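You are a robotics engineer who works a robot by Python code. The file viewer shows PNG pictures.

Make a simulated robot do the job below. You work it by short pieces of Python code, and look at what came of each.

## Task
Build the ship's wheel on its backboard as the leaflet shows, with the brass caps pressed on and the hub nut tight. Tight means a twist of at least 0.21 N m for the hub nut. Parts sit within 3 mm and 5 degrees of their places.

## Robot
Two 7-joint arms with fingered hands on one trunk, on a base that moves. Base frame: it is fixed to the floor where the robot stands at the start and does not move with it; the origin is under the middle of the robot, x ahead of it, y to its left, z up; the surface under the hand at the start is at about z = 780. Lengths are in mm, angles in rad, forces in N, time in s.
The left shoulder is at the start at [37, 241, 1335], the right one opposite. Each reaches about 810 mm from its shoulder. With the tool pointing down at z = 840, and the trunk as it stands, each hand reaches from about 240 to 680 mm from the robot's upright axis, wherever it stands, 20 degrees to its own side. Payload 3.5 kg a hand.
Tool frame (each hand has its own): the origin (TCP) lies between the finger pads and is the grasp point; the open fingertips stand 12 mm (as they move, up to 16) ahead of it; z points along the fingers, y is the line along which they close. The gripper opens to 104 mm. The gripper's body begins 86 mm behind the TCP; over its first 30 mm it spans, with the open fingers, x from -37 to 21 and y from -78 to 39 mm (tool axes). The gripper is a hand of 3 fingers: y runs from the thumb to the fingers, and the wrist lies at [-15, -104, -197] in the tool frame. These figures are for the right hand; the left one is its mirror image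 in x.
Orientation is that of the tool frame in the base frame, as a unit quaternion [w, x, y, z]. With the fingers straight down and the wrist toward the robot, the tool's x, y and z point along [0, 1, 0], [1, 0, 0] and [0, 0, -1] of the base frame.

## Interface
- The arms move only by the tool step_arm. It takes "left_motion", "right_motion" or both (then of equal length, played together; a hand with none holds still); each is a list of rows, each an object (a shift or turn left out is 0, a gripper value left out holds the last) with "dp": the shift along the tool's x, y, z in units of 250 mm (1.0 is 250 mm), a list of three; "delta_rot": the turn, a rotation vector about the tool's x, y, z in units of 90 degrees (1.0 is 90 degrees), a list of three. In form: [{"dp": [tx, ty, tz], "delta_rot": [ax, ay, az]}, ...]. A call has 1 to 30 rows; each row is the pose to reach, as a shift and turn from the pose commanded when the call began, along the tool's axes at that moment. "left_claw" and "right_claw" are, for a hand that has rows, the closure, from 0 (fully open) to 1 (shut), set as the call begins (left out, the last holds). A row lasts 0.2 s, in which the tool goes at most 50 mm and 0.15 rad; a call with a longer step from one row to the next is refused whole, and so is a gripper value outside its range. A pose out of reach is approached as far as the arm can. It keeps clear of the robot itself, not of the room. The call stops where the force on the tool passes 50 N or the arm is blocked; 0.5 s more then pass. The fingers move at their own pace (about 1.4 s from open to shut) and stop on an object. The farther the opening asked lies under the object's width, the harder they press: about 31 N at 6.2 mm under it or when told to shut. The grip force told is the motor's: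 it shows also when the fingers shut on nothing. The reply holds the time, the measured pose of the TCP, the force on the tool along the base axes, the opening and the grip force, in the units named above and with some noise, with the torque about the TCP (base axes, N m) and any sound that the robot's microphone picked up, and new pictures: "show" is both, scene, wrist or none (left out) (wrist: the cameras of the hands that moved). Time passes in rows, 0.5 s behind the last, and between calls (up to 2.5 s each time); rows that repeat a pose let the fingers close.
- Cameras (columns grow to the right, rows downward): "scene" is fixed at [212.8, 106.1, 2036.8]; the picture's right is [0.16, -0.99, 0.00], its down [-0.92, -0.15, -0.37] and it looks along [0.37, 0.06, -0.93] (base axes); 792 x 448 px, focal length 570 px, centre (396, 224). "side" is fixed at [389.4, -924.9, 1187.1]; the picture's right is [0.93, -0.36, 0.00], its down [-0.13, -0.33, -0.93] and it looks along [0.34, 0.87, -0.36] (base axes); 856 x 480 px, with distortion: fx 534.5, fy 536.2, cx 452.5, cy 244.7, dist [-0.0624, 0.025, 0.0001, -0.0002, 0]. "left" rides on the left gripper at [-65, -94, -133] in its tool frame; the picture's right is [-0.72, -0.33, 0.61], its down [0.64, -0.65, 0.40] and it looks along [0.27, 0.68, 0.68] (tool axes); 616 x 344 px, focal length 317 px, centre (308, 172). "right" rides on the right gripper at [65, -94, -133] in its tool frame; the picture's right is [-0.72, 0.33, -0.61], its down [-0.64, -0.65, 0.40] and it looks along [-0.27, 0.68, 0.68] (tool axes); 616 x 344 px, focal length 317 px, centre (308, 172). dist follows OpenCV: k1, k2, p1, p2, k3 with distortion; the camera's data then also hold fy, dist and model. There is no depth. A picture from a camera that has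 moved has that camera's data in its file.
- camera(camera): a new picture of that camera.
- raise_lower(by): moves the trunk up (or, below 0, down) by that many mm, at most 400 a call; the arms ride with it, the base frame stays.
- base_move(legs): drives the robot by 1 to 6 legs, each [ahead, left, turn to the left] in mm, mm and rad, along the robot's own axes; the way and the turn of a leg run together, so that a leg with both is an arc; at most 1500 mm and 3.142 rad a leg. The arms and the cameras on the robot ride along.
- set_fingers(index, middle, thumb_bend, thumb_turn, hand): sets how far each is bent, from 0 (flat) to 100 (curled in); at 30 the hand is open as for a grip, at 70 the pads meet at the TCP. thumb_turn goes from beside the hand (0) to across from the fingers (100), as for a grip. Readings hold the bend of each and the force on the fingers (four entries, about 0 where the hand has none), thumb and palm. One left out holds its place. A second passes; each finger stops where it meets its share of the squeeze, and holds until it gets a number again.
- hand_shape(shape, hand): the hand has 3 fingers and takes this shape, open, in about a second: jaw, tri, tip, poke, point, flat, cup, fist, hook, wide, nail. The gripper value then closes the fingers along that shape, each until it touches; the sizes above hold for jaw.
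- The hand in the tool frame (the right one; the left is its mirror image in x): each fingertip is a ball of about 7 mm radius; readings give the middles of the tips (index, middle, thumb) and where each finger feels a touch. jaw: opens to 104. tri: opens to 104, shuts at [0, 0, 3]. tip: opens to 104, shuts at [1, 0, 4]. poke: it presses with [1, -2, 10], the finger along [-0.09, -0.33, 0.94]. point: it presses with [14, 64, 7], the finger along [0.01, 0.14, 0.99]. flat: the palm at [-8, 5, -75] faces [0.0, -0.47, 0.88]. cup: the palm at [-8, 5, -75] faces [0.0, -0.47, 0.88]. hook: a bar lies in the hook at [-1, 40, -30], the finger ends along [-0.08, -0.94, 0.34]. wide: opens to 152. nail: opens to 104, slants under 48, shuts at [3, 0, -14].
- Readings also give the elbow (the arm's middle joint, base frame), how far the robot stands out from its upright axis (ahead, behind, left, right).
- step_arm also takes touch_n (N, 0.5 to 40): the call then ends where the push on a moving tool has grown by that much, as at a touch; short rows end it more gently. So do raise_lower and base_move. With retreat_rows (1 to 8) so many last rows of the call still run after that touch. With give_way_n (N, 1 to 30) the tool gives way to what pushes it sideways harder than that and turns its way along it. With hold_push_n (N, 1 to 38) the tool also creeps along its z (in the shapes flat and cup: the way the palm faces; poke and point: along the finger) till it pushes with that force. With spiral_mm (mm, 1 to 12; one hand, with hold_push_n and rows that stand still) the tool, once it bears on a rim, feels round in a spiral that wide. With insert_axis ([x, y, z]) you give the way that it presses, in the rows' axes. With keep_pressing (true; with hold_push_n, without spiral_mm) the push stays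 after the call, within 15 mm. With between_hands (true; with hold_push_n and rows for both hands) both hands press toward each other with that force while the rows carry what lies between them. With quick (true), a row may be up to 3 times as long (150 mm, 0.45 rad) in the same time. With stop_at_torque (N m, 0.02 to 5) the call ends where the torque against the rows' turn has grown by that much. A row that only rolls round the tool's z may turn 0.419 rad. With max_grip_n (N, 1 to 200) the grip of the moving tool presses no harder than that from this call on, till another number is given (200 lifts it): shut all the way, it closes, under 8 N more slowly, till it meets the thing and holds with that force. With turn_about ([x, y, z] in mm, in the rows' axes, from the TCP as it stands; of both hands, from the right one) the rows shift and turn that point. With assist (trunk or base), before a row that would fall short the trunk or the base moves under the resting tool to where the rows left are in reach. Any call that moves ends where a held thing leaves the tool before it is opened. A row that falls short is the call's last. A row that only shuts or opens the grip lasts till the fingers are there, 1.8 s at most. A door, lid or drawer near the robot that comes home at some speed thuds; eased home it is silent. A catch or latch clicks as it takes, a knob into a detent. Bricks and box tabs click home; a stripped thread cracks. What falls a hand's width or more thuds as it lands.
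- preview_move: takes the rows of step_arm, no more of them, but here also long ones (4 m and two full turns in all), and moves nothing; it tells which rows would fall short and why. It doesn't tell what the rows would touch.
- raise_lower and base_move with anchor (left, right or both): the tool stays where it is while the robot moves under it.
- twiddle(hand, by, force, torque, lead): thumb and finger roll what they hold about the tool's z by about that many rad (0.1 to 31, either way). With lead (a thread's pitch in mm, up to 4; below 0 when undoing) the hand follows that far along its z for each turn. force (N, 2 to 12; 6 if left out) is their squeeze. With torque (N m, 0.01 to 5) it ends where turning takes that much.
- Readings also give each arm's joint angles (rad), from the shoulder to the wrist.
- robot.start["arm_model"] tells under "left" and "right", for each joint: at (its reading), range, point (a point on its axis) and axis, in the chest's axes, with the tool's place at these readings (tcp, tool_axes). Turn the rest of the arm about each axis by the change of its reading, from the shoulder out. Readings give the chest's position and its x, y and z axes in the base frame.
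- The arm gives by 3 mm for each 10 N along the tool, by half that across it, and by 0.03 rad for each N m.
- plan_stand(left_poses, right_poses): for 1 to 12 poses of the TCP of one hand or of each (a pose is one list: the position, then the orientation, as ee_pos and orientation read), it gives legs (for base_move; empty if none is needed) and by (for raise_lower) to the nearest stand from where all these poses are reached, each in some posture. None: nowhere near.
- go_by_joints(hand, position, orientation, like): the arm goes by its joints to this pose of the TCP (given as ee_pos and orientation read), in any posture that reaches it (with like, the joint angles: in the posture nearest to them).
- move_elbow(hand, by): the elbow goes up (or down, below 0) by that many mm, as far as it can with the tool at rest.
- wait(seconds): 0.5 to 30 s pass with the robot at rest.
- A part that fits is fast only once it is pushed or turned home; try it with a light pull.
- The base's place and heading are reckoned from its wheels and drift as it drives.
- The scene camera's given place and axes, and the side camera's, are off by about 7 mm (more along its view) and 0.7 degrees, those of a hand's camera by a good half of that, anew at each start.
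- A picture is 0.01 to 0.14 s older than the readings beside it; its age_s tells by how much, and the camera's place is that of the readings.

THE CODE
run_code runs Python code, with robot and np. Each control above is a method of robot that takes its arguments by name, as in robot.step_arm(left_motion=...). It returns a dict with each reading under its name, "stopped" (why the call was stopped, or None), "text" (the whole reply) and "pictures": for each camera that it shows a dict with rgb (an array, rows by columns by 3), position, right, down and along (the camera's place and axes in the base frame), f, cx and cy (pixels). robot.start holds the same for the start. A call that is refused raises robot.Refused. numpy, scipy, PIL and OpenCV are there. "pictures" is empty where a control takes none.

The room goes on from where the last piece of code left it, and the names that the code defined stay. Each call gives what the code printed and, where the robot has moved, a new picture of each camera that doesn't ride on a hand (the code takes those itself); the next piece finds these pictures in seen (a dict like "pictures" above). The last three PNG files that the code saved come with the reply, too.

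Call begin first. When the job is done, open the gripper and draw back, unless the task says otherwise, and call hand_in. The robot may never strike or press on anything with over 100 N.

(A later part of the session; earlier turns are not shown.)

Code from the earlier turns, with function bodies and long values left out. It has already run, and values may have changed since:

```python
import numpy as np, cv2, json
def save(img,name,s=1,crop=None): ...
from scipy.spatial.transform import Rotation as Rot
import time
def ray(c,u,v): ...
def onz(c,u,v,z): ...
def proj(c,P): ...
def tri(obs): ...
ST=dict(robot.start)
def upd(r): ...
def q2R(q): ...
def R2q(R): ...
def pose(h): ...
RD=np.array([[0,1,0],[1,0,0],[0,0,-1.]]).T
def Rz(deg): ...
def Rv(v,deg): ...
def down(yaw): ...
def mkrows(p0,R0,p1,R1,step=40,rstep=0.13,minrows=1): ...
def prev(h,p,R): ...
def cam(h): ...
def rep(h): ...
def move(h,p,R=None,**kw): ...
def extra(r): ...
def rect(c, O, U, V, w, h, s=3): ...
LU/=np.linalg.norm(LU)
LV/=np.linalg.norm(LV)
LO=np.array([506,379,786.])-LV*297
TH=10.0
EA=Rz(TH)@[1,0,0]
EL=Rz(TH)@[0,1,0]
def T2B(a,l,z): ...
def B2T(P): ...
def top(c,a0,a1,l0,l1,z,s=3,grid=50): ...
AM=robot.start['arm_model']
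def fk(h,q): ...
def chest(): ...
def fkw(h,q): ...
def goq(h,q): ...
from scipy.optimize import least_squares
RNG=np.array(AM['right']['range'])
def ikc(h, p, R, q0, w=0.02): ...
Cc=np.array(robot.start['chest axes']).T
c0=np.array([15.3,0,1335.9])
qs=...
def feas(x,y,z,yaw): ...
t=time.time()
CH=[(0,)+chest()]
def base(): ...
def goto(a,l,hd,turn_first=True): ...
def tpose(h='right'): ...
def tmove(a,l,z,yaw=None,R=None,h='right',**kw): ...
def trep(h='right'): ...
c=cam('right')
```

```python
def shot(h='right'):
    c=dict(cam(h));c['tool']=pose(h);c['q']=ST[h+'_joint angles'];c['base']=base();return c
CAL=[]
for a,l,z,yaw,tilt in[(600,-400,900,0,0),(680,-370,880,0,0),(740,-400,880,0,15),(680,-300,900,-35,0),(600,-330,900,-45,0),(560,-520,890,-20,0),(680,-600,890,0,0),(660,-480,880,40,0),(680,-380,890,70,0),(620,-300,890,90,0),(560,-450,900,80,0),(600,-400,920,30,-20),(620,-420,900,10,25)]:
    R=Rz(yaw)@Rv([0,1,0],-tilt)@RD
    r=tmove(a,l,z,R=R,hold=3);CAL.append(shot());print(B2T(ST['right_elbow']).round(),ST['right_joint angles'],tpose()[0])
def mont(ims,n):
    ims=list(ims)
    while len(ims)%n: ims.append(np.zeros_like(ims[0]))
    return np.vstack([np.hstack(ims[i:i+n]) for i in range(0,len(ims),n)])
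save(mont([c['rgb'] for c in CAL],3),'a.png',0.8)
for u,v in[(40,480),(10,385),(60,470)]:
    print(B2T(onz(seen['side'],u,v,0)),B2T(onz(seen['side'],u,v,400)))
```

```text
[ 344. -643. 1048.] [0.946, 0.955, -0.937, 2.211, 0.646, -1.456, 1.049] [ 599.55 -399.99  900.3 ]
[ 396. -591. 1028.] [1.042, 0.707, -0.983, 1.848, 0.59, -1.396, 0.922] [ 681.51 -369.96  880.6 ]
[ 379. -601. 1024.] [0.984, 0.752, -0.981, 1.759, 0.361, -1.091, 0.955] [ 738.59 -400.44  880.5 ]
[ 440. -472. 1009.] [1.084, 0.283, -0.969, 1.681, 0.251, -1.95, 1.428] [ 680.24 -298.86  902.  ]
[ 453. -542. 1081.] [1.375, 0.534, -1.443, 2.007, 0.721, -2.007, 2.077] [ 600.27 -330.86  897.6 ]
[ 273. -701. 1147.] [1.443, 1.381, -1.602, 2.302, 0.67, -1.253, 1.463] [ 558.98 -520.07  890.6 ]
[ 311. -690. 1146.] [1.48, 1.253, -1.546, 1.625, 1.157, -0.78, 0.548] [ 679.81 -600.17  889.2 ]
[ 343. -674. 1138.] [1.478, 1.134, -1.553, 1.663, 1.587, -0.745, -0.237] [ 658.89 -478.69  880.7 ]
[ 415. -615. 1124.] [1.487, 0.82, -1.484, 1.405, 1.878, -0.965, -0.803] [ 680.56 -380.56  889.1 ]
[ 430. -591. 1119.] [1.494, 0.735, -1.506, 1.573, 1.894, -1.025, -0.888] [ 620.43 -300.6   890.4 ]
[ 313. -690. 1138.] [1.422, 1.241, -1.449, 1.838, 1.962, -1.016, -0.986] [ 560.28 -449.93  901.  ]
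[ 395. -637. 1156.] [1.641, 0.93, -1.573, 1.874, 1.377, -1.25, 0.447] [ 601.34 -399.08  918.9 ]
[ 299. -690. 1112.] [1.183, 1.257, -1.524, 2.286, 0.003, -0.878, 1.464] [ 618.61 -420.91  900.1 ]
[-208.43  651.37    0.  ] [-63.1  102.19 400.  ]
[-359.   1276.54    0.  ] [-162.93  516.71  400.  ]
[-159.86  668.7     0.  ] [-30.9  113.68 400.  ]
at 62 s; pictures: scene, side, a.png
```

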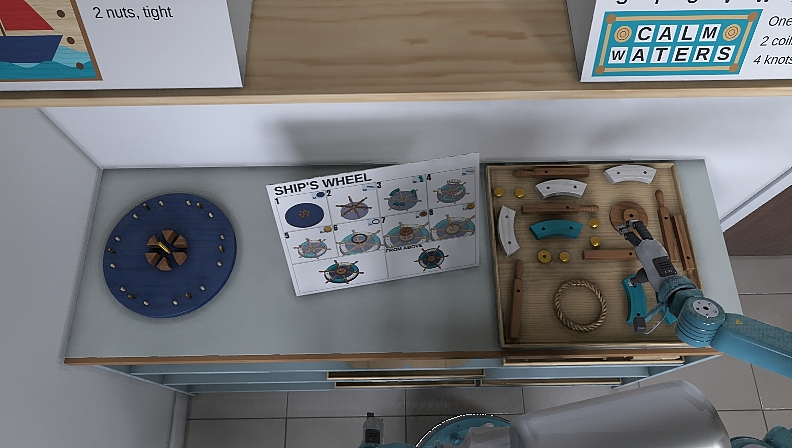

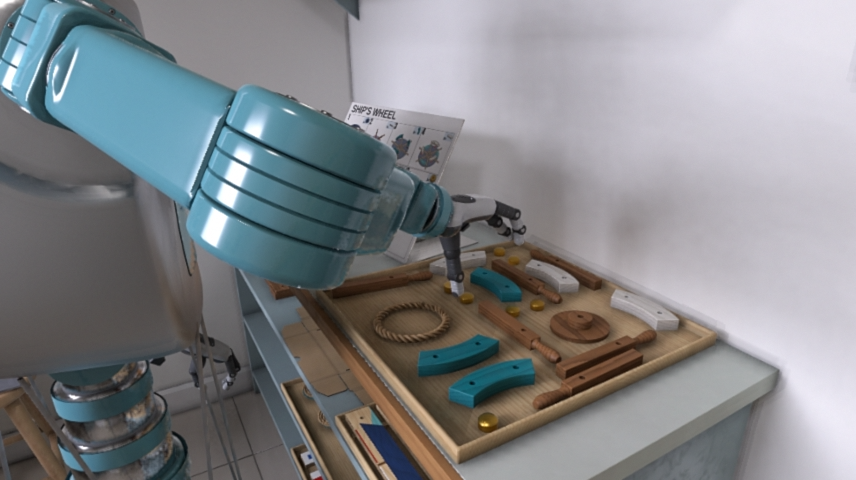

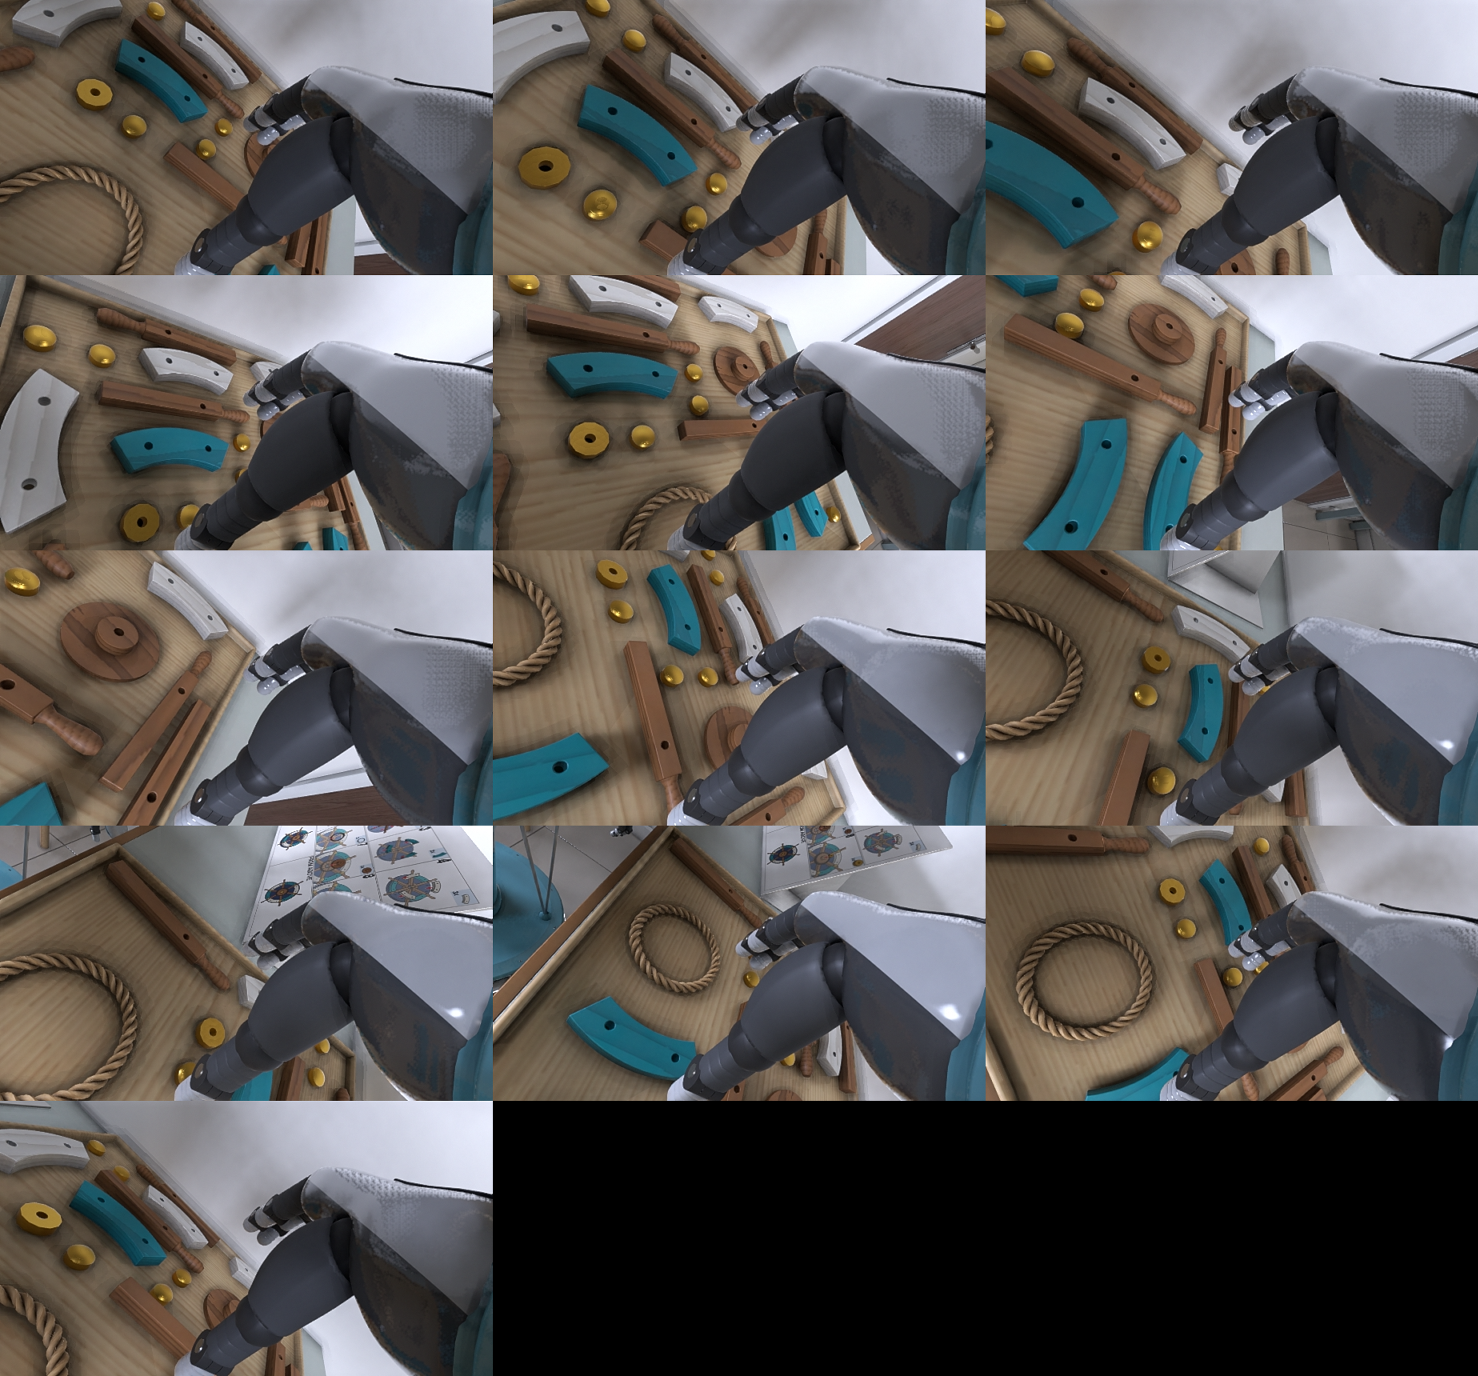

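```python
MASK=np.zeros((344,616),np.uint8)
cv2.fillPoly(MASK,[np.array([(210,344),(235,290),(300,240),(318,190),(297,162),(308,128),(372,92),(400,75),(616,105),(616,344)])],1)
MNT=np.zeros(6) # correction: translation in camera axes, rotvec in camera axes
def fix(c,m=None):
    m=MNT if m is None else m
    c=dict(c)
    if 'raw' not in c: c['raw']=(c['position'].copy(),np.array([c['right'],c['down'],c['along']]).T)
    p,R=c['raw'];U,_,Vt=np.linalg.svd(R);R=U@Vt
    c['position']=p+R@m[:3];R=R@Rot.from_rotvec(m[3:6]).as_matrix()
    c['right'],c['down'],c['along']=R.T
    return c
def patch(c,P,half,s=4,U=None,V=None):
    U=-EL if U is None else U;V=-EA if V is None else V
    return rect(c,np.array(P)-U*half-V*half,U,V,2*half,2*half,s)
def findhole(c,P,rad=3.3,search=10,mask=None,U=None,V=None):
    # P base coords; returns pixel, base point, score, patch
    U=-EL if U is None else U;V=-EA if V is None else V
    uv=proj(c,P)[0]
    if (np.array(P)-c['position'])@c['along']<30 or not(8<uv[0]<608 and 8<uv[1]<336): return None
    s=4;half=search+8
    im=patch(c,P,half,s,U,V);g=np.log(im.astype(np.float32).mean(2)+12)
    n=int((rad+2.6)*s);yy,xx=np.mgrid[-n:n+1,-n:n+1]/s;rr=np.hypot(xx,yy)
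    inn=np.clip((rad-rr)*s/2+.5,0,1);out=np.clip((rr-rad)*s/2+.5,0,1)*(rr<rad+2.5)
    gi=cv2.filter2D(g,-1,(inn/inn.sum()).astype(np.float32))
    ang=np.arctan2(yy,xx);res=[]
    for k in range(6):
        o=out*(np.cos(ang-k*np.pi/3)>0.8);res.append(cv2.filter2D(g,-1,(o/o.sum()).astype(np.float32))-gi)
    res=np.array(res);mn=res.min(0);me=res.mean(0)
    Y,X=np.mgrid[:g.shape[0],:g.shape[1]]/s-half
    sc=np.where(np.hypot(X,Y)<=search,mn+0.3*me,-9)
    y,x=np.unravel_index(sc.argmax(),sc.shape);score=mn[y,x]
    # refine by centroid of the clipped darkness
    cx,cy=X[y,x],Y[y,x];lin=np.exp(g)
    for it in range(4):
        d=np.hypot(X-cx,Y-cy);ring=(d>rad+1)&(d<rad+2.5);bg=np.median(lin[ring]);dk=np.percentile(lin[d<rad-0.5],70)
        if bg-dk<2: return None
        w=np.clip(((bg-lin)/(bg-dk)-0.25)/0.5,0,1)*(d<rad+1.3)
        if w.sum()<1: return None
        cx,cy=(w*X).sum()/w.sum(),(w*Y).sum()/w.sum()
    Q=np.array(P)+U*cx+V*cy;uv=proj(c,Q)[0]
    if not(6<uv[0]<610 and 6<uv[1]<338): return None
    if mask is not None and mask[int(uv[1]),int(uv[0])]: return None
    im=im.copy();cv2.circle(im,(int(round((cx+half)*s*16)),int(round((cy+half)*s*16))),int((rad+1)*s*16),(255,0,0),1,cv2.LINE_AA,4)
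    return dict(uv=uv,P=Q,score=float(score),im=im,r=np.sqrt(w.sum()/np.pi)/s)
H0=dict(W3a=(740,-198),W3b=(675,-198),T1a=(708,-280),T1b=(710,-344),W1a=(813,-303),W1b=(814,-367),S2=(761,-342),S1=(856,-303),S3=(644,-471),nut=(641,-274),hub=(738,-488),S4=(561,-208),T2a=(569,-467),T2b=(505,-465),T3a=(578,-539),T3b=(513,-539),W2a=(850,-476),W2b=(851,-541),S5=(731,-569),S6=(633,-600))
save(top(CAL[1],560,880,-520,-160,810,3),'a.png');save(top(CAL[7],520,840,-560,-200,810,3),'b.png')
```

```text
at 62 s; pictures: a.png, b.png
```

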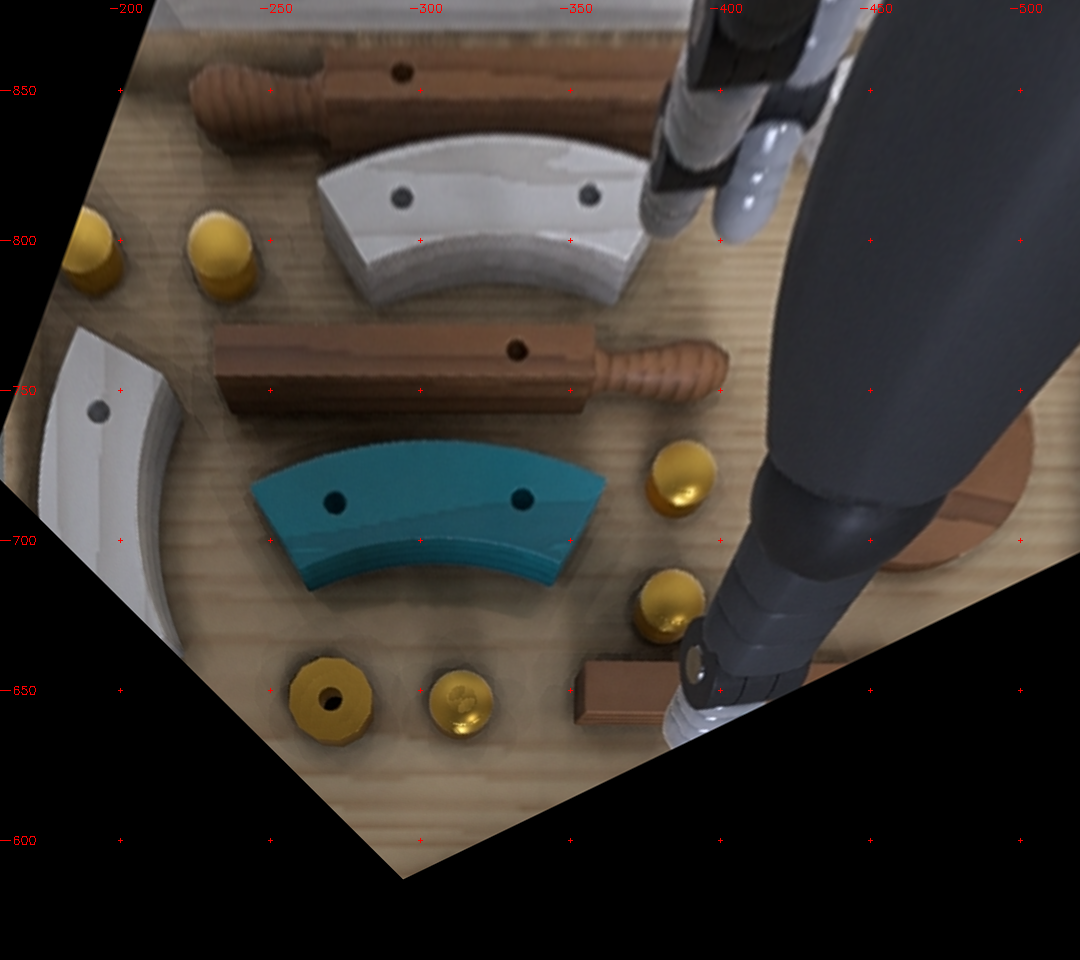

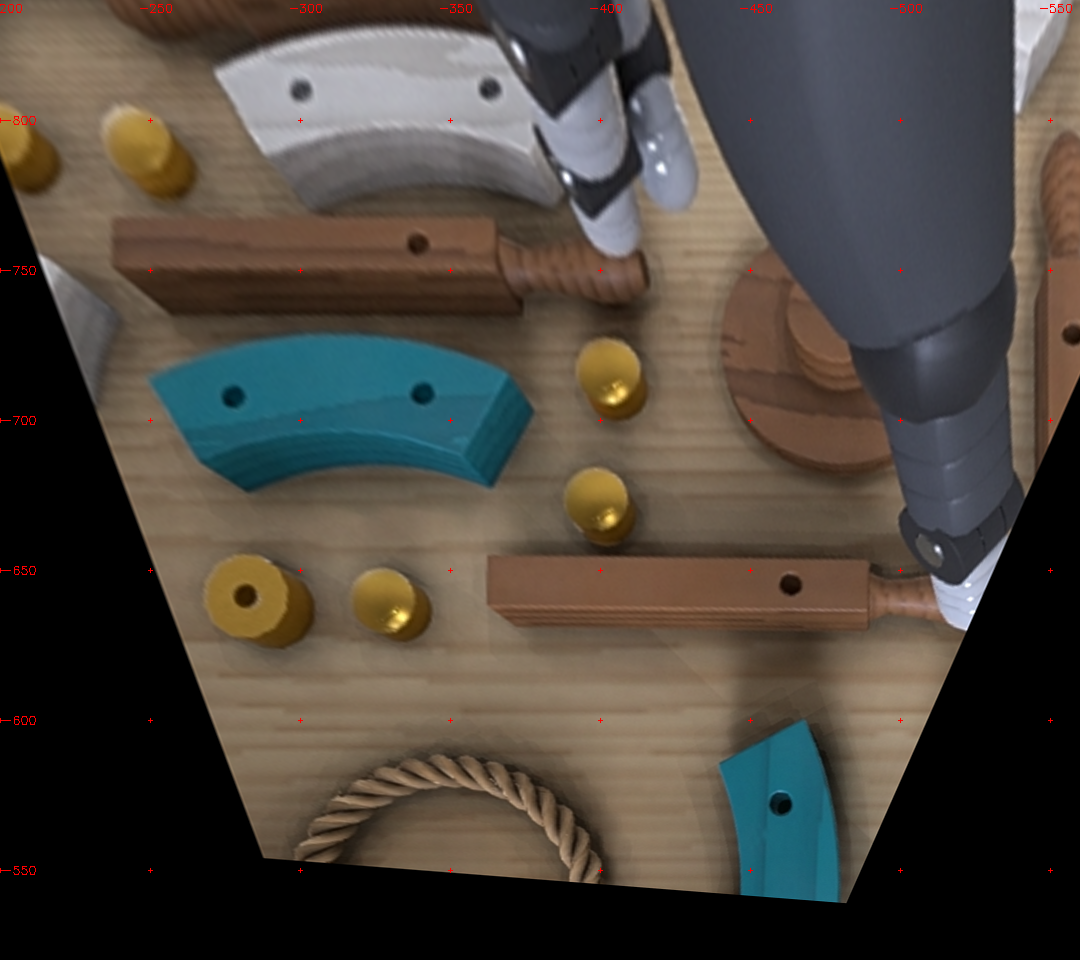

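```python
HP={k:T2B(a+2,l+5,800 if k=='nut' else 808) for k,(a,l) in H0.items()}
def detect(cams,HP,search,thr=0.12):
    obs=[]
    for i,c in enumerate(cams):
        cf=fix(c)
        for k,P in HP.items():
            uv=proj(cf,P)[0]
            if not(0<uv[0]<616 and 0<uv[1]<344) or MASK[int(uv[1]),int(uv[0])]: continue
            d=findhole(cf,P,3.6,search,MASK)
            if d and d['score']>thr: obs.append((i,k,d))
    return obs
def bundle(cams,obs,HP,posesig=None):
    keys=sorted({k for i,k,d in obs});n=len(cams)
    x0=np.r_[MNT,np.concatenate([HP[k] for k in keys])]
    if posesig: x0=np.r_[x0,np.zeros(6*n)]
    def f(x):
        m=x[:6];P=dict(zip(keys,x[6:6+3*len(keys)].reshape(-1,3)))
        e=x[6+3*len(keys):].reshape(-1,6) if posesig else np.zeros((n,6))
        cs=[fix(c,m+e[i]) for i,c in enumerate(cams)]
        r=[(proj(cs[i],P[k])[0]-d['uv'])/0.3 for i,k,d in obs]
        r.append(m[:3]/4);r.append(m[3:]/0.008)
        r+= [[(P[k][2]-HP[k][2])/20] for k in keys]
        if posesig: r.append((e/np.array([posesig[0]]*3+[posesig[1]]*3)).ravel())
        return np.concatenate(r)
    s=least_squares(f,x0,loss='soft_l1',x_scale='jac')
    x=s.x;res=f(x)[:2*len(obs)].reshape(-1,2)*0.3
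    cov=np.linalg.pinv(s.jac.T@s.jac)
    return x[:6],dict(zip(keys,x[6:6+3*len(keys)].reshape(-1,3))),res,np.sqrt(np.diag(cov)[:6]),x[6+3*len(keys):].reshape(-1,6)
obs=detect(CAL,HP,12);print(len(obs))
m,P,res,sd,_=bundle(CAL,obs,HP);print(m[:3],np.degrees(m[3:]),np.median(np.abs(res)))
MNT=m;HP.update(P)
obs=detect(CAL,HP,4);print(len(obs))
m,P,res,sd,e=bundle(CAL,obs,HP,(0.3,0.0015));print(m[:3],np.degrees(m[3:]),np.median(np.abs(res)),sd[:3],np.degrees(sd[3:]))
MNT=m;HP.update(P)
for k in P: print(k,B2T(P[k]),sum(o[1]==k for o in obs))
print([(obs[j][0],obs[j][1],res[j].round(1)) for j in range(len(obs)) if np.abs(res[j]).max()>0.7])
print(np.c_[e[:,:3],np.degrees(e[:,3:])])
print(np.median([o[2]['r'] for o in obs]))
save(mont([o[2]['im'] for o in obs],14),'a.png')
```

```text
84
[1.88 4.34 1.37] [-0.26  0.35 -0.22] 0.2713019861710819
86
[5.13 3.86 0.64] [-0.18  0.06 -0.07] 0.051530498918211265 [0.67 0.66 0.71] [0.12 0.1  0.1 ]
S1 [ 863.88 -300.51  804.34] 7
S2 [ 768.59 -339.96  804.16] 7
S3 [ 652.37 -468.09  803.36] 2
S4 [ 569.51 -204.23  802.99] 4
S5 [ 738.39 -565.16  804.5 ] 2
S6 [ 640.5  -596.41  804.55] 2
T1a [ 716.03 -277.25  804.37] 8
T1b [ 717.2  -341.75  804.3 ] 8
T2a [ 576.6  -464.68  803.43] 3
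T2b [ 511.83 -461.95  803.46] 2
T3a [ 583.3  -534.42  808.  ] 1
W1a [ 820.9  -300.36  804.25] 8
W1b [ 821.85 -364.88  804.25] 6
W2a [ 858.4  -473.41  804.25] 3
W2b [ 858.22 -537.77  804.53] 3
W3a [ 747.66 -196.05  803.92] 4
W3b [ 683.11 -196.45  804.02] 4
hub [ 745.12 -484.86  806.52] 3
nut [ 650.82 -274.5   797.69] 9
[]
[[-0.15  0.02 -0.14  0.02 -0.05 -0.01]
 [-0.05 -0.18  0.17  0.05 -0.    0.01]
 [-0.21 -0.19 -0.03  0.02 -0.04  0.04]
 [-0.06  0.11 -0.02 -0.02 -0.02 -0.  ]
 [ 0.15 -0.05  0.02  0.03  0.07  0.02]
 [-0.1  -0.08  0.08  0.02 -0.03  0.  ]
 [ 0.03  0.15 -0.06 -0.04  0.   -0.03]
 [-0.1  -0.03  0.02  0.03 -0.1  -0.06]
 [-0.13  0.21 -0.08 -0.16 -0.05 -0.04]
 [ 0.08  0.03  0.07 -0.01  0.04 -0.  ]
 [ 0.08 -0.2  -0.02  0.11  0.05  0.02]
 [ 0.16  0.11  0.04 -0.08  0.05  0.03]
 [ 1.02  0.12 -0.04 -0.04  0.11  0.01]]
3.7940495
at 62 s; pictures: a.png
```

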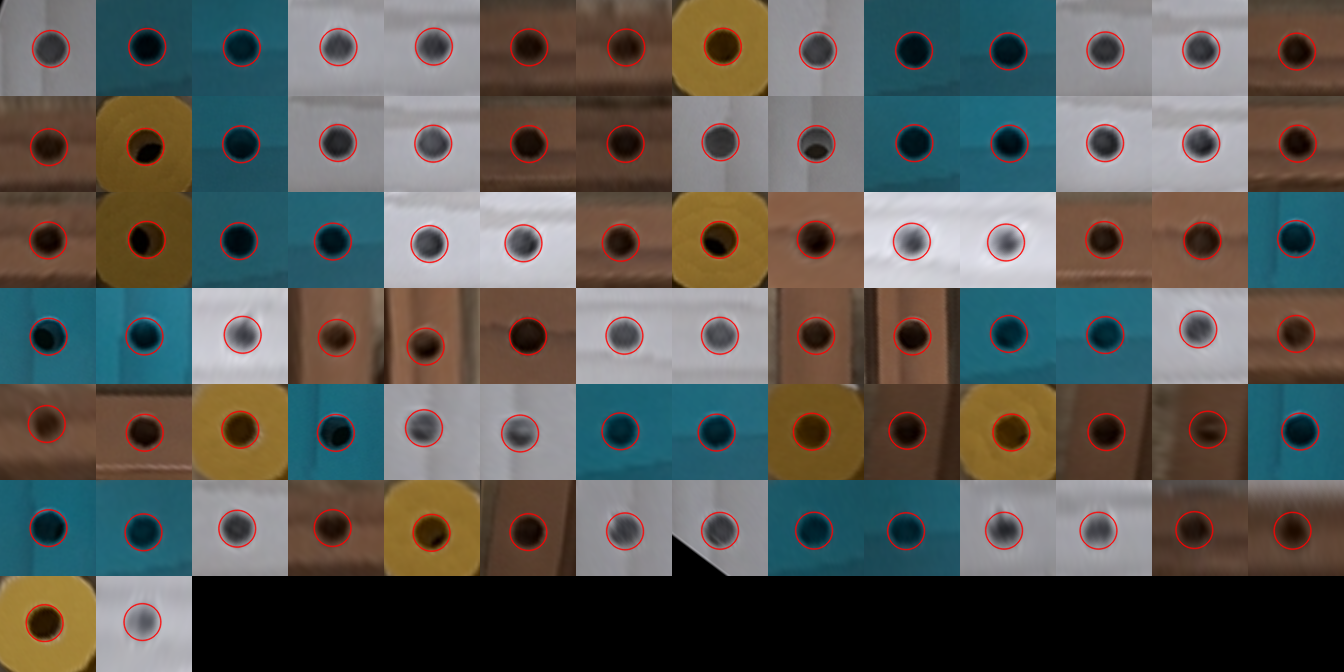

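```python
tmove(600,-480,960,-10)
r=upd(robot.move_elbow(hand='right',by=-150));trep()
tmove(560,-600,980,-30);r=upd(robot.move_elbow(hand='right',by=-100));trep();print(ST['right_joint angles'])
def grip(v,n=6,h='right',**kw):
    return upd(robot.step_arm(**{h+'_motion':[{'dp':[0,0,0]}]*n,h+'_claw':float(v)},**kw))
def tipsov(c,s=3):
    cf=fix(c);p,R=c['tool'];im=cv2.resize(c['rgb'],None,fx=s,fy=s,interpolation=cv2.INTER_CUBIC)
    for t in c['tips']:
        P=p+R@np.array(t);uv=(proj(cf,P)[0]+.5)*s-.5;rr=7*317.2/((P-cf['position'])@cf['along'])*s
        cv2.circle(im,tuple(np.round(uv).astype(int)),int(rr),(255,0,0),1,cv2.LINE_AA)
    return im
def shot(h='right'):
    c=dict(cam(h));c['tool']=pose(h);c['q']=ST[h+'_joint angles'];c['base']=base();c['tips']=ST[h+'_fingertips'];return c
A=[];B=[];SH={}
for shape,v in[('jaw',0.7),('jaw',0.85),('tip',0.8),('nail',0.7),('nail',0.85),('tri',0.8)]:
    if ST['right_shape']!=shape: upd(robot.hand_shape(shape=shape,hand='right'))
    grip(v,8);c=shot();d=robot.camera(camera='side')['pictures']['side'];SH[shape,v]=c
    print(shape,v,ST['right_opening'],ST['right_fingertips'],ST['right_bend'])
    A.append(tipsov(c)[400:900,650:1200])
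    p,R=pose('right');B.append(rect(d,p-R[:,1]*90-R[:,2]*130,R[:,1],R[:,2],170,160,3))
save(mont(A,3),'a.png',0.9);save(mont(B,3),'b.png',0.9)
```

```text
p [ 600.74 -479.6   960.3 ] yaw -10.1 z [ 0.  0. -1.] F [0.07 0.39 0.1 ] T [-0.01  0.02  0.  ] open 103.7 grip 0.0 elb [ 318. -632. 1008.]
p [ 560.23 -598.78  978.5 ] yaw -29.7 z [-0.  0. -1.] F [-0.12 -0.08  0.6 ] T [0.01 0.01 0.01] open 103.7 grip 0.1 elb [ 288. -609.  964.]
[0.457, 0.688, 0.257, 2.231, 0.468, -2.009, 0.555]
jaw 0.7 31.3 [[6.5, 22.7, 4.2], [-10.4, 22.5, 4.2], [0.1, -23.8, 3.1]] [58.0, 58.0, 58.0, 100.0]
jaw 0.85 15.3 [[5.0, 15.3, 4.8], [-11.4, 13.3, 4.7], [0.0, -15.7, 3.4]] [64.0, 64.0, 64.0, 100.0]
tip 0.8 20.7 [[-0.4, 16.9, 3.6], [-8.1, -3.7, -47.2], [-0.4, -17.2, 3.3]] [62.0, 93.0, 62.0, 100.0]
nail 0.7 30.6 [[2.9, 21.5, -12.7], [-9.2, -5.1, -47.1], [0.8, -23.7, -14.4]] [70.0, 93.0, 50.0, 100.0]
nail 0.85 16.1 [[3.1, 15.0, -14.4], [-9.2, -5.1, -47.1], [3.0, -15.1, -15.5]] [73.0, 93.0, 50.0, 100.0]
tri 0.8 20.3 [[8.3, 17.2, 3.6], [-9.2, 17.6, 3.5], [-0.4, -17.9, 3.4]] [62.0, 62.0, 62.0, 100.0]
at 89 s; pictures: scene, side, a.png, b.png
```

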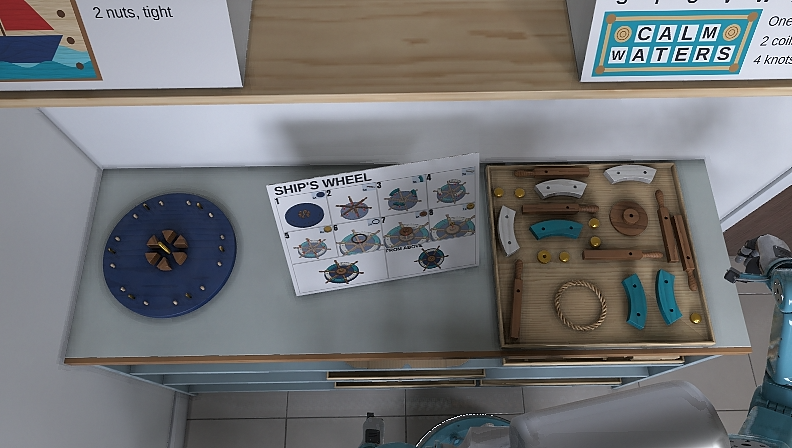

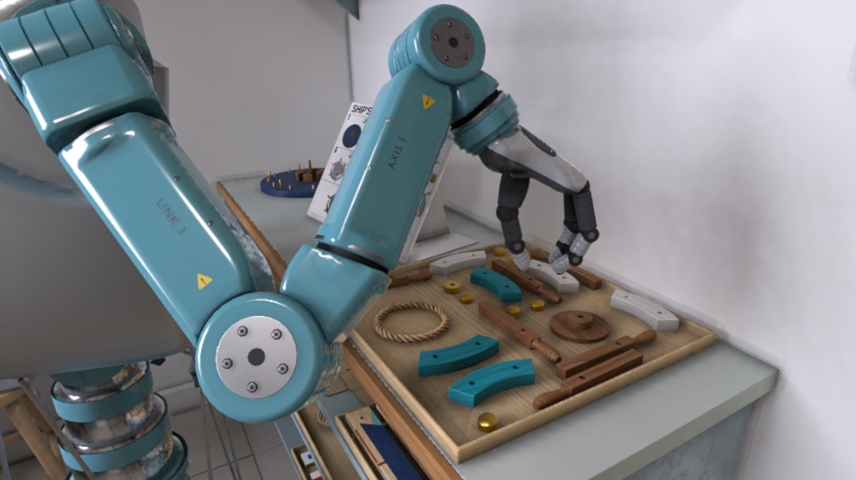

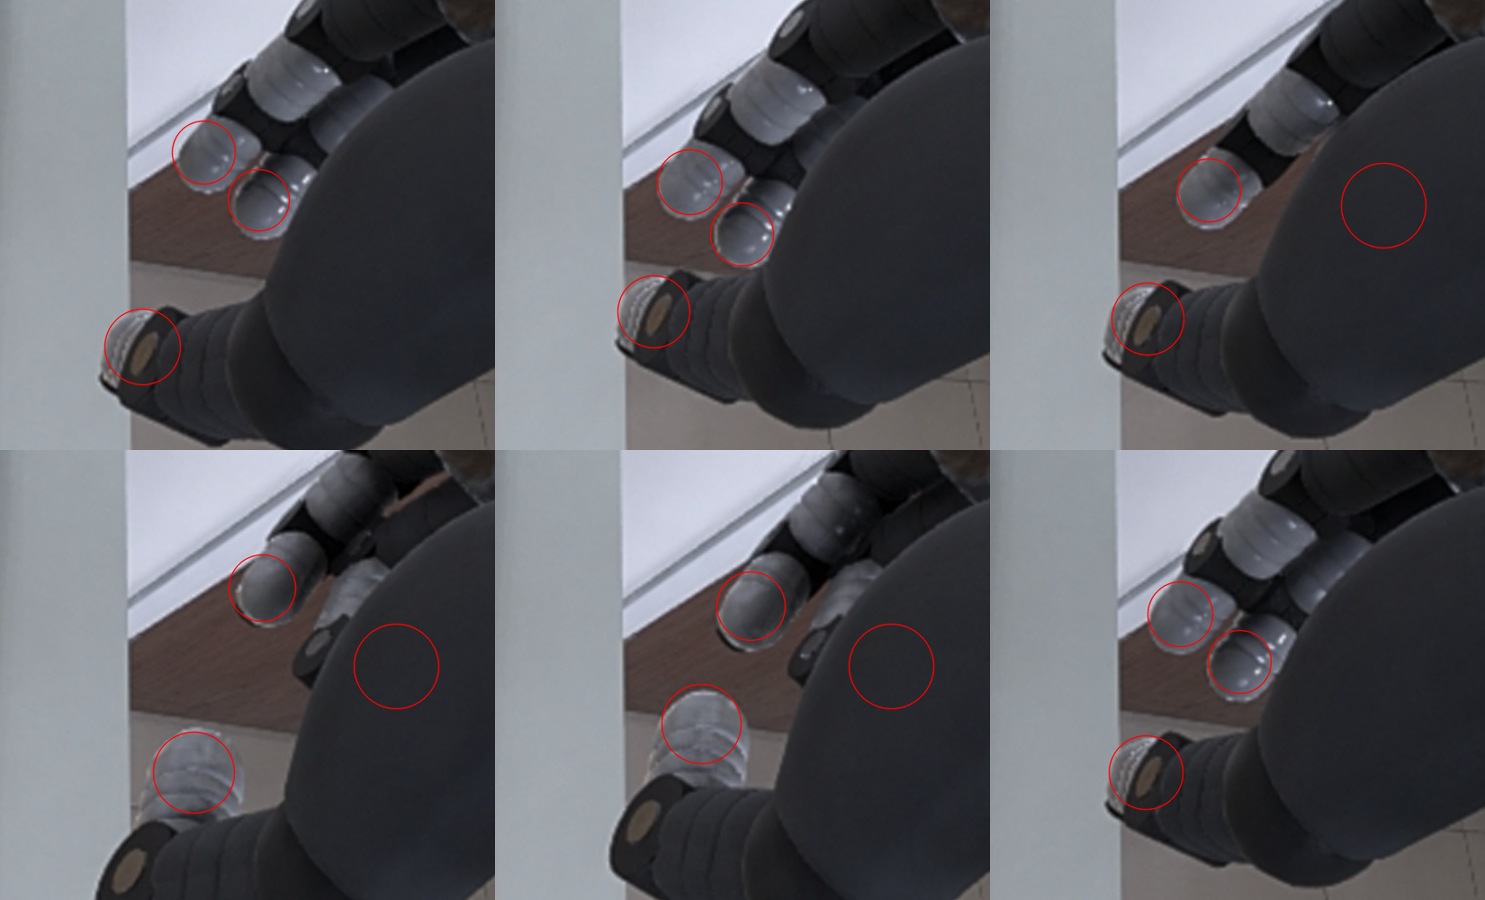

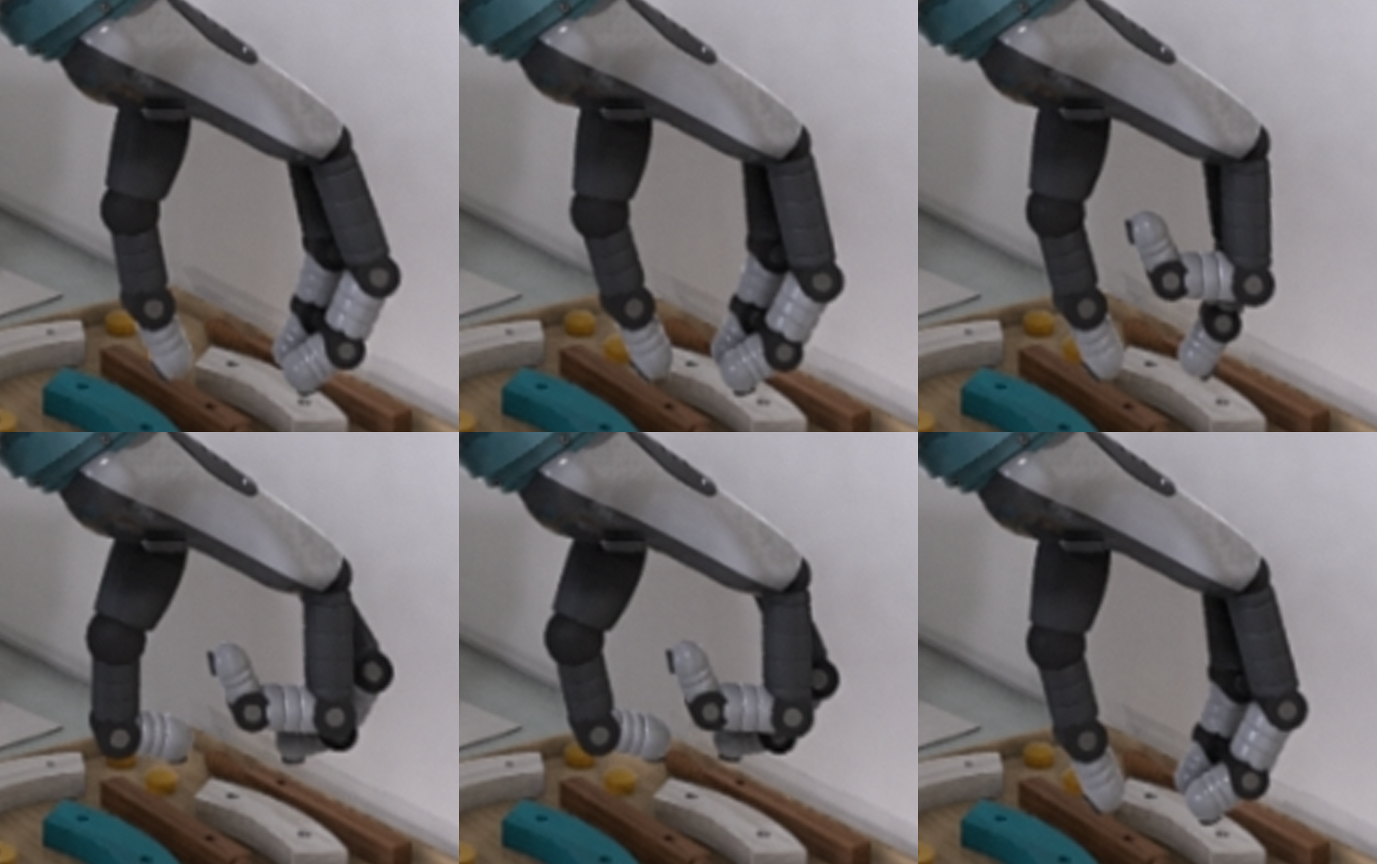

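```python
upd(robot.hand_shape(shape='jaw',hand='right'))
tmove(560,-450,1020,0);r=upd(robot.move_elbow(hand='right',by=100))
tmove(520,-330,1050,R=Rz(100)@Rv([0,1,0],-20)@RD);trep();print(ST['right_joint angles'])
c=shot();save(c,'a.png',2);cA=fix(c)
cl=cam('left');save(cl,'b.png',1.5)
```

```text
p [ 521.94 -331.06 1052.7 ] yaw 100.2 z [-0.07  0.34 -0.94] F [ 0.38 -0.17 -1.1 ] T [-0.    0.05  0.01] open 102.7 grip 0.0 elb [ 359. -653. 1098.]
[1.204, 0.993, -0.799, 1.909, 2.204, -1.337, -0.904]
at 95 s; pictures: scene, side, a.png, b.png
```

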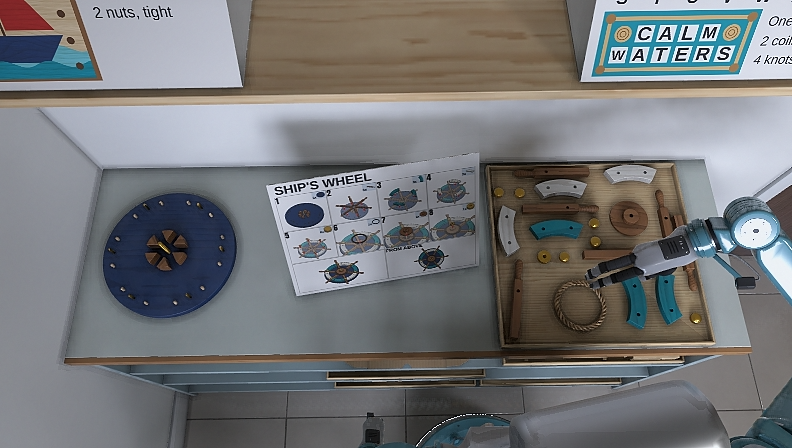

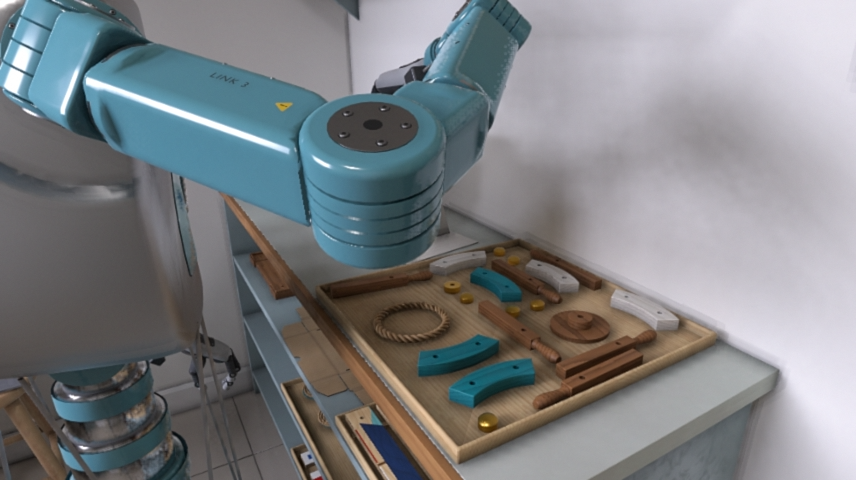

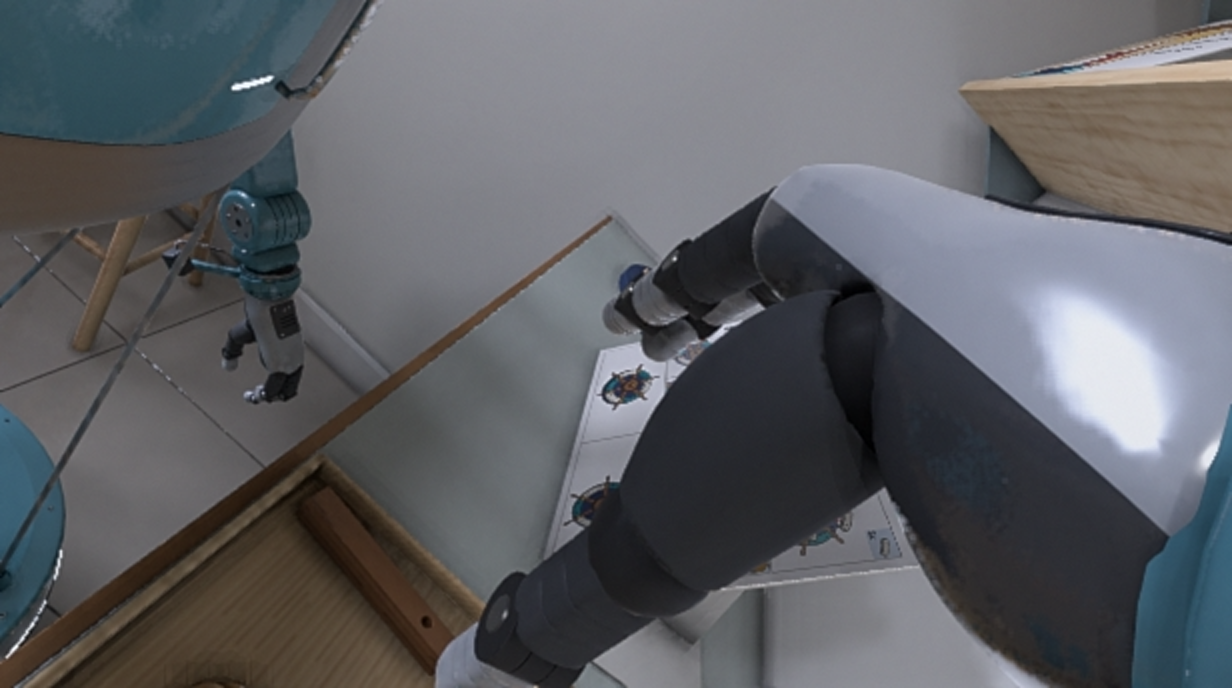

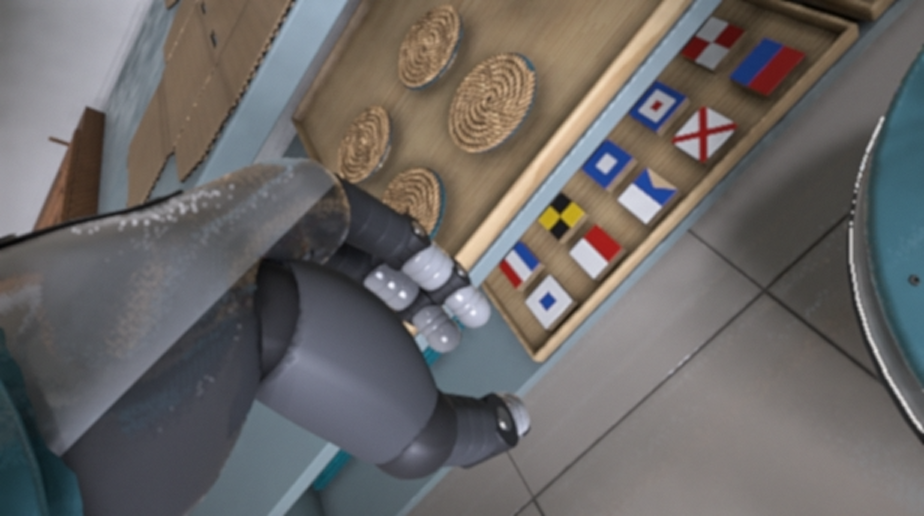

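```python
for u,v in[(82,347),(196,283),(388,385),(300,335)]: print('floor',B2T(onz(cA,u/2,v/2,0)))
print('table corner',B2T(onz(cA,611/2,215/2,780)))
for u,v in[(961,90),(990,195),(1050,195)]:
    d=ray(cA,u/2,v/2);t=(790-cA['position']@EL)/(d@EL);print('shelf',B2T(cA['position']+t*d))
for n,(u,v) in dict(BL=(600,350),).items(): print(n,B2T(onz(cA,u/2,v/2,782)))
print([B2T(LO+LU*a+LV*b) for a,b in[(0,0),(420,0),(0,297),(420,297)]])
def rod(ax,t):
    K=np.array([[0,-ax[2],ax[1]],[ax[2],0,-ax[0]],[-ax[1],ax[0],0]]);return np.eye(3)+np.sin(t)*K+(1-np.cos(t))*K@K
MM={h:(np.array(AM[h]['point']),np.array([np.array(a)/np.linalg.norm(a) for a in AM[h]['axis']]),np.array(AM[h]['at']),np.array(AM[h]['tcp']),np.array(AM[h]['tool_axes']).T) for h in AM}
def fkj(h,q):
    P,A,at,tcp,TA=MM[h];R=np.eye(3);t=np.zeros(3);pts=np.zeros((7,3));axs=np.zeros((7,3))
    for i in range(7):
        pts[i]=R@P[i]+t;axs[i]=R@A[i];Ri=rod(A[i],q[i]-at[i]);t=t+R@(P[i]-Ri@P[i]);R=R@Ri
    return R@tcp+t,R@TA,pts,axs
def ikf(h,p,R,q,ez=None,C=None,n=60):
    q=np.array(q,float)
    for it in range(n):
        pp,RR,pts,axs=fkj(h,q);E=R@RR.T
        w=cv2.Rodrigues(E)[0].ravel()
        e=np.r_[(p-pp)/200,w];J=np.vstack([np.cross(axs,pp-pts).T/200,axs.T])
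        if ez is not None:
            up=C[2];Je=np.cross(axs,pts[3]-pts)@up/200;Je[3:]=0
            J=np.vstack([J,Je]);e=np.r_[e,(ez-pts[3]@up)/200]
        if np.abs(e).max()<1e-3: return q,True
        dq=J.T@np.linalg.solve(J@J.T+0.002*np.eye(len(e)),e);dq*=min(1,0.4/np.abs(dq).max())
        q=np.clip(q+dq,RNG[:,0]+0.02,RNG[:,1]-0.02)
    return q,False
def chest_at(b,drop=-160):
    _,c,C=[x for x in CH if x[0]==drop][0]
    Rb=Rz(b[2]);return np.array([b[0],b[1],0])+Rb@np.array([c[0]-2.3,0,c[2]]),Rb@C
LEAF=np.array([B2T(LO+LU*a+LV*b) for a in np.linspace(0,420,22) for b in np.linspace(0,297,16)])
def clear(pts,p,R):
    # table frame joint points; returns clearances
    segs=[(pts[1],pts[3],60),(pts[3],pts[5],55),(pts[5],pts[6],50),(pts[6],p+R@[-5,-40,-115],42),(p+R@[0,-40,-110],p+R@[0,35,-60],28),(p+R@[65,-94,-133],pts[6],22)]
    out=dict(leaf=1e9,lwall=1e9,bwall=1e9,shelf=1e9,table=1e9)
    for a,b,r in segs:
        Q=a+np.linspace(0,1,9)[:,None]*(b-a)
        out['leaf']=min(out['leaf'],np.linalg.norm(Q[:,None]-LEAF[None],axis=2).min()-r)
        out['lwall']=min(out['lwall'],790-Q[:,1].max()-r);out['bwall']=min(out['bwall'],900-Q[:,0].max()-r)
        out['shelf']=min(out['shelf'],np.hypot(np.maximum(660-Q[:,0],0),np.maximum(1330-Q[:,2],0)).min()-r)
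        out['table']=min(out['table'],np.hypot(np.maximum(420-Q[:,0],0),np.maximum(Q[:,2]-810,0)).min()-r)
    return out
def scan(b,p,R,drop=-160,h='right'):
    c,C=chest_at(b,drop);res=[]
    pc=C.T@(np.array(p,float)-c);Rc=C.T@R
    q0,ok=ikf(h,pc,Rc,[1.2,0.8,-1.2,1.7,0.8,-1.2,0.5])
    for ez in(-200,-150,-100,-50,0,50,100):
        q,ok=ikf(h,pc,Rc,q0,ez,C,25)
        if ok:
            pp,RR,pts,_=fkj(h,q);cl=clear(c+pts@C.T,np.array(p,float),R);k=min(cl,key=cl.get)
            mg=np.minimum(q-RNG[:,0],RNG[:,1]-q).min()
            res.append((int(c[2]+ez),round(mg,2),k,int(cl[k]),q))
    return res
TG={'s-90':(665,479,0),'s90':(665,679,0),'s-30':(752,529,60),'s150':(578,629,60),'s30':(752,629,-60),'s-150':(578,529,-60),'s-150b':(578,529,120),'a0':(790,579,0),'a180':(540,579,0),'a60':(727,687,60),'a-120':(602,471,60),'a-60':(727,471,-60),'a120':(602,687,120)}
t=time.time()
for b in[(130,400,0),(130,400,25)]:
    print(b)
    for k,(a,l,y) in TG.items():
        print('  ',k,[x[:4] for x in scan(b,[a+5,l,820],down(y))])
print(time.time()-t)
```

```text
floor [-66.04 369.6    0.  ]
floor [-117.91  673.3     0.  ]
floor [327.13 872.88   0.  ]
floor [ 99.43 782.17   0.  ]
table corner [432.6 790.8 780. ]
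shelf [ 704.43  790.   1377.76]
shelf [ 882.29  790.   1309.53]
shelf [ 947.84  790.   1378.25]
BL [570.46 296.8  782.  ]
[array([ 712.32,  310.86, 1042.12]), array([ 778.3 , -103.93, 1042.12]), array([564.13, 285.38, 786.  ]), array([ 630.11, -129.41,  786.  ])]
(130, 400, 0)
   s-90 [(975, np.float64(0.26), 'table', 42), (1025, np.float64(0.35), 'table', 42), (1075, np.float64(0.36), 'table', 42), (1125, np.float64(0.3), 'table', 42), (1175, np.float64(0.19), 'table', 42)]
   s90 []
   s-30 []
   s150 [(1025, np.float64(0.12), 'table', 42), (1075, np.float64(0.13), 'table', 42), (1125, np.float64(0.07), 'table', 42)]
   s30 []
   s-150 []
   s-150b [(1025, np.float64(0.19), 'table', 42), (1075, np.float64(0.26), 'table', 42), (1125, np.float64(0.21), 'table', 42)]
   a0 []
   a180 [(975, np.float64(0.04), 'table', 42), (1025, np.float64(0.07), 'table', 42), (1075, np.float64(0.05), 'table', 42)]
   a60 []
   a-120 [(975, np.float64(0.58), 'table', 42), (1025, np.float64(0.65), 'table', 42), (1075, np.float64(0.65), 'table', 42), (1125, np.float64(0.61), 'table', 42), (1175, np.float64(0.38), 'table', 42), (1225, np.float64(0.09), 'table', 42)]
   a-60 []
   a120 []
(130, 400, 25)
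   s-90 [(975, np.float64(0.3), 'table', 42), (1025, np.float64(0.38), 'table', 42), (1075, np.float64(0.48), 'table', 42), (1125, np.float64(0.6), 'table', 42), (1175, np.float64(0.37), 'table', 42), (1225, np.float64(0.1), 'table', 42)]
   s90 [(1025, np.float64(0.21), 'lwall', 24), (1075, np.float64(0.26), 'lwall', 24), (1125, np.float64(0.21), 'lwall', 24)]
   s-30 [(975, np.float64(0.72), 'leaf', 6), (1025, np.float64(0.91), 'leaf', -4), (1075, np.float64(0.97), 'leaf', -5), (1125, np.float64(0.69), 'leaf', 0), (1175, np.float64(0.27), 'leaf', 14)]
   s150 [(975, np.float64(0.68), 'table', 42), (1025, np.float64(0.75), 'table', 42), (1075, np.float64(0.75), 'table', 42), (1125, np.float64(0.63), 'table', 42), (1175, np.float64(0.38), 'table', 42), (1225, np.float64(0.11), 'table', 42)]
   s30 []
   s-150 [(1125, np.float64(0.1), 'table', 42), (1175, np.float64(0.08), 'table', 42)]
   s-150b [(975, np.float64(0.63), 'leaf', 32), (1025, np.float64(0.87), 'leaf', 28), (1075, np.float64(0.93), 'leaf', 30), (1125, np.float64(0.69), 'leaf', 36), (1175, np.float64(0.35), 'table', 42)]
   a0 [(1025, np.float64(0.45), 'bwall', 42), (1075, np.float64(0.54), 'bwall', 42), (1125, np.float64(0.5), 'bwall', 42)]
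   a180 [(975, np.float64(0.06), 'table', 42), (1025, np.float64(0.14), 'table', 42), (1075, np.float64(0.26), 'table', 42), (1125, np.float64(0.4), 'table', 42), (1175, np.float64(0.39), 'table', 42), (1225, np.float64(0.2), 'table', 42)]
   a60 [(1075, np.float64(0.4), 'table', 42), (1125, np.float64(0.35), 'table', 42)]
   a-120 [(975, np.float64(0.46), 'table', 42), (1025, np.float64(0.46), 'table', 42), (1075, np.float64(0.46), 'table', 42), (1125, np.float64(0.46), 'table', 42), (1175, np.float64(0.31), 'table', 42), (1225, np.float64(0.02), 'table', 42)]
   a-60 [(975, np.float64(0.02), 'table', 42), (1075, np.float64(0.16), 'table', 42), (1125, np.float64(0.35), 'table', 42), (1175, np.float64(0.17), 'table', 42)]
   a120 [(1025, np.float64(0.22), 'table', 42), (1075, np.float64(0.38), 'table', 42), (1125, np.float64(0.23), 'table', 42)]
2.2289466857910156
at 95 s; pictures: none, as the robot has not moved
```

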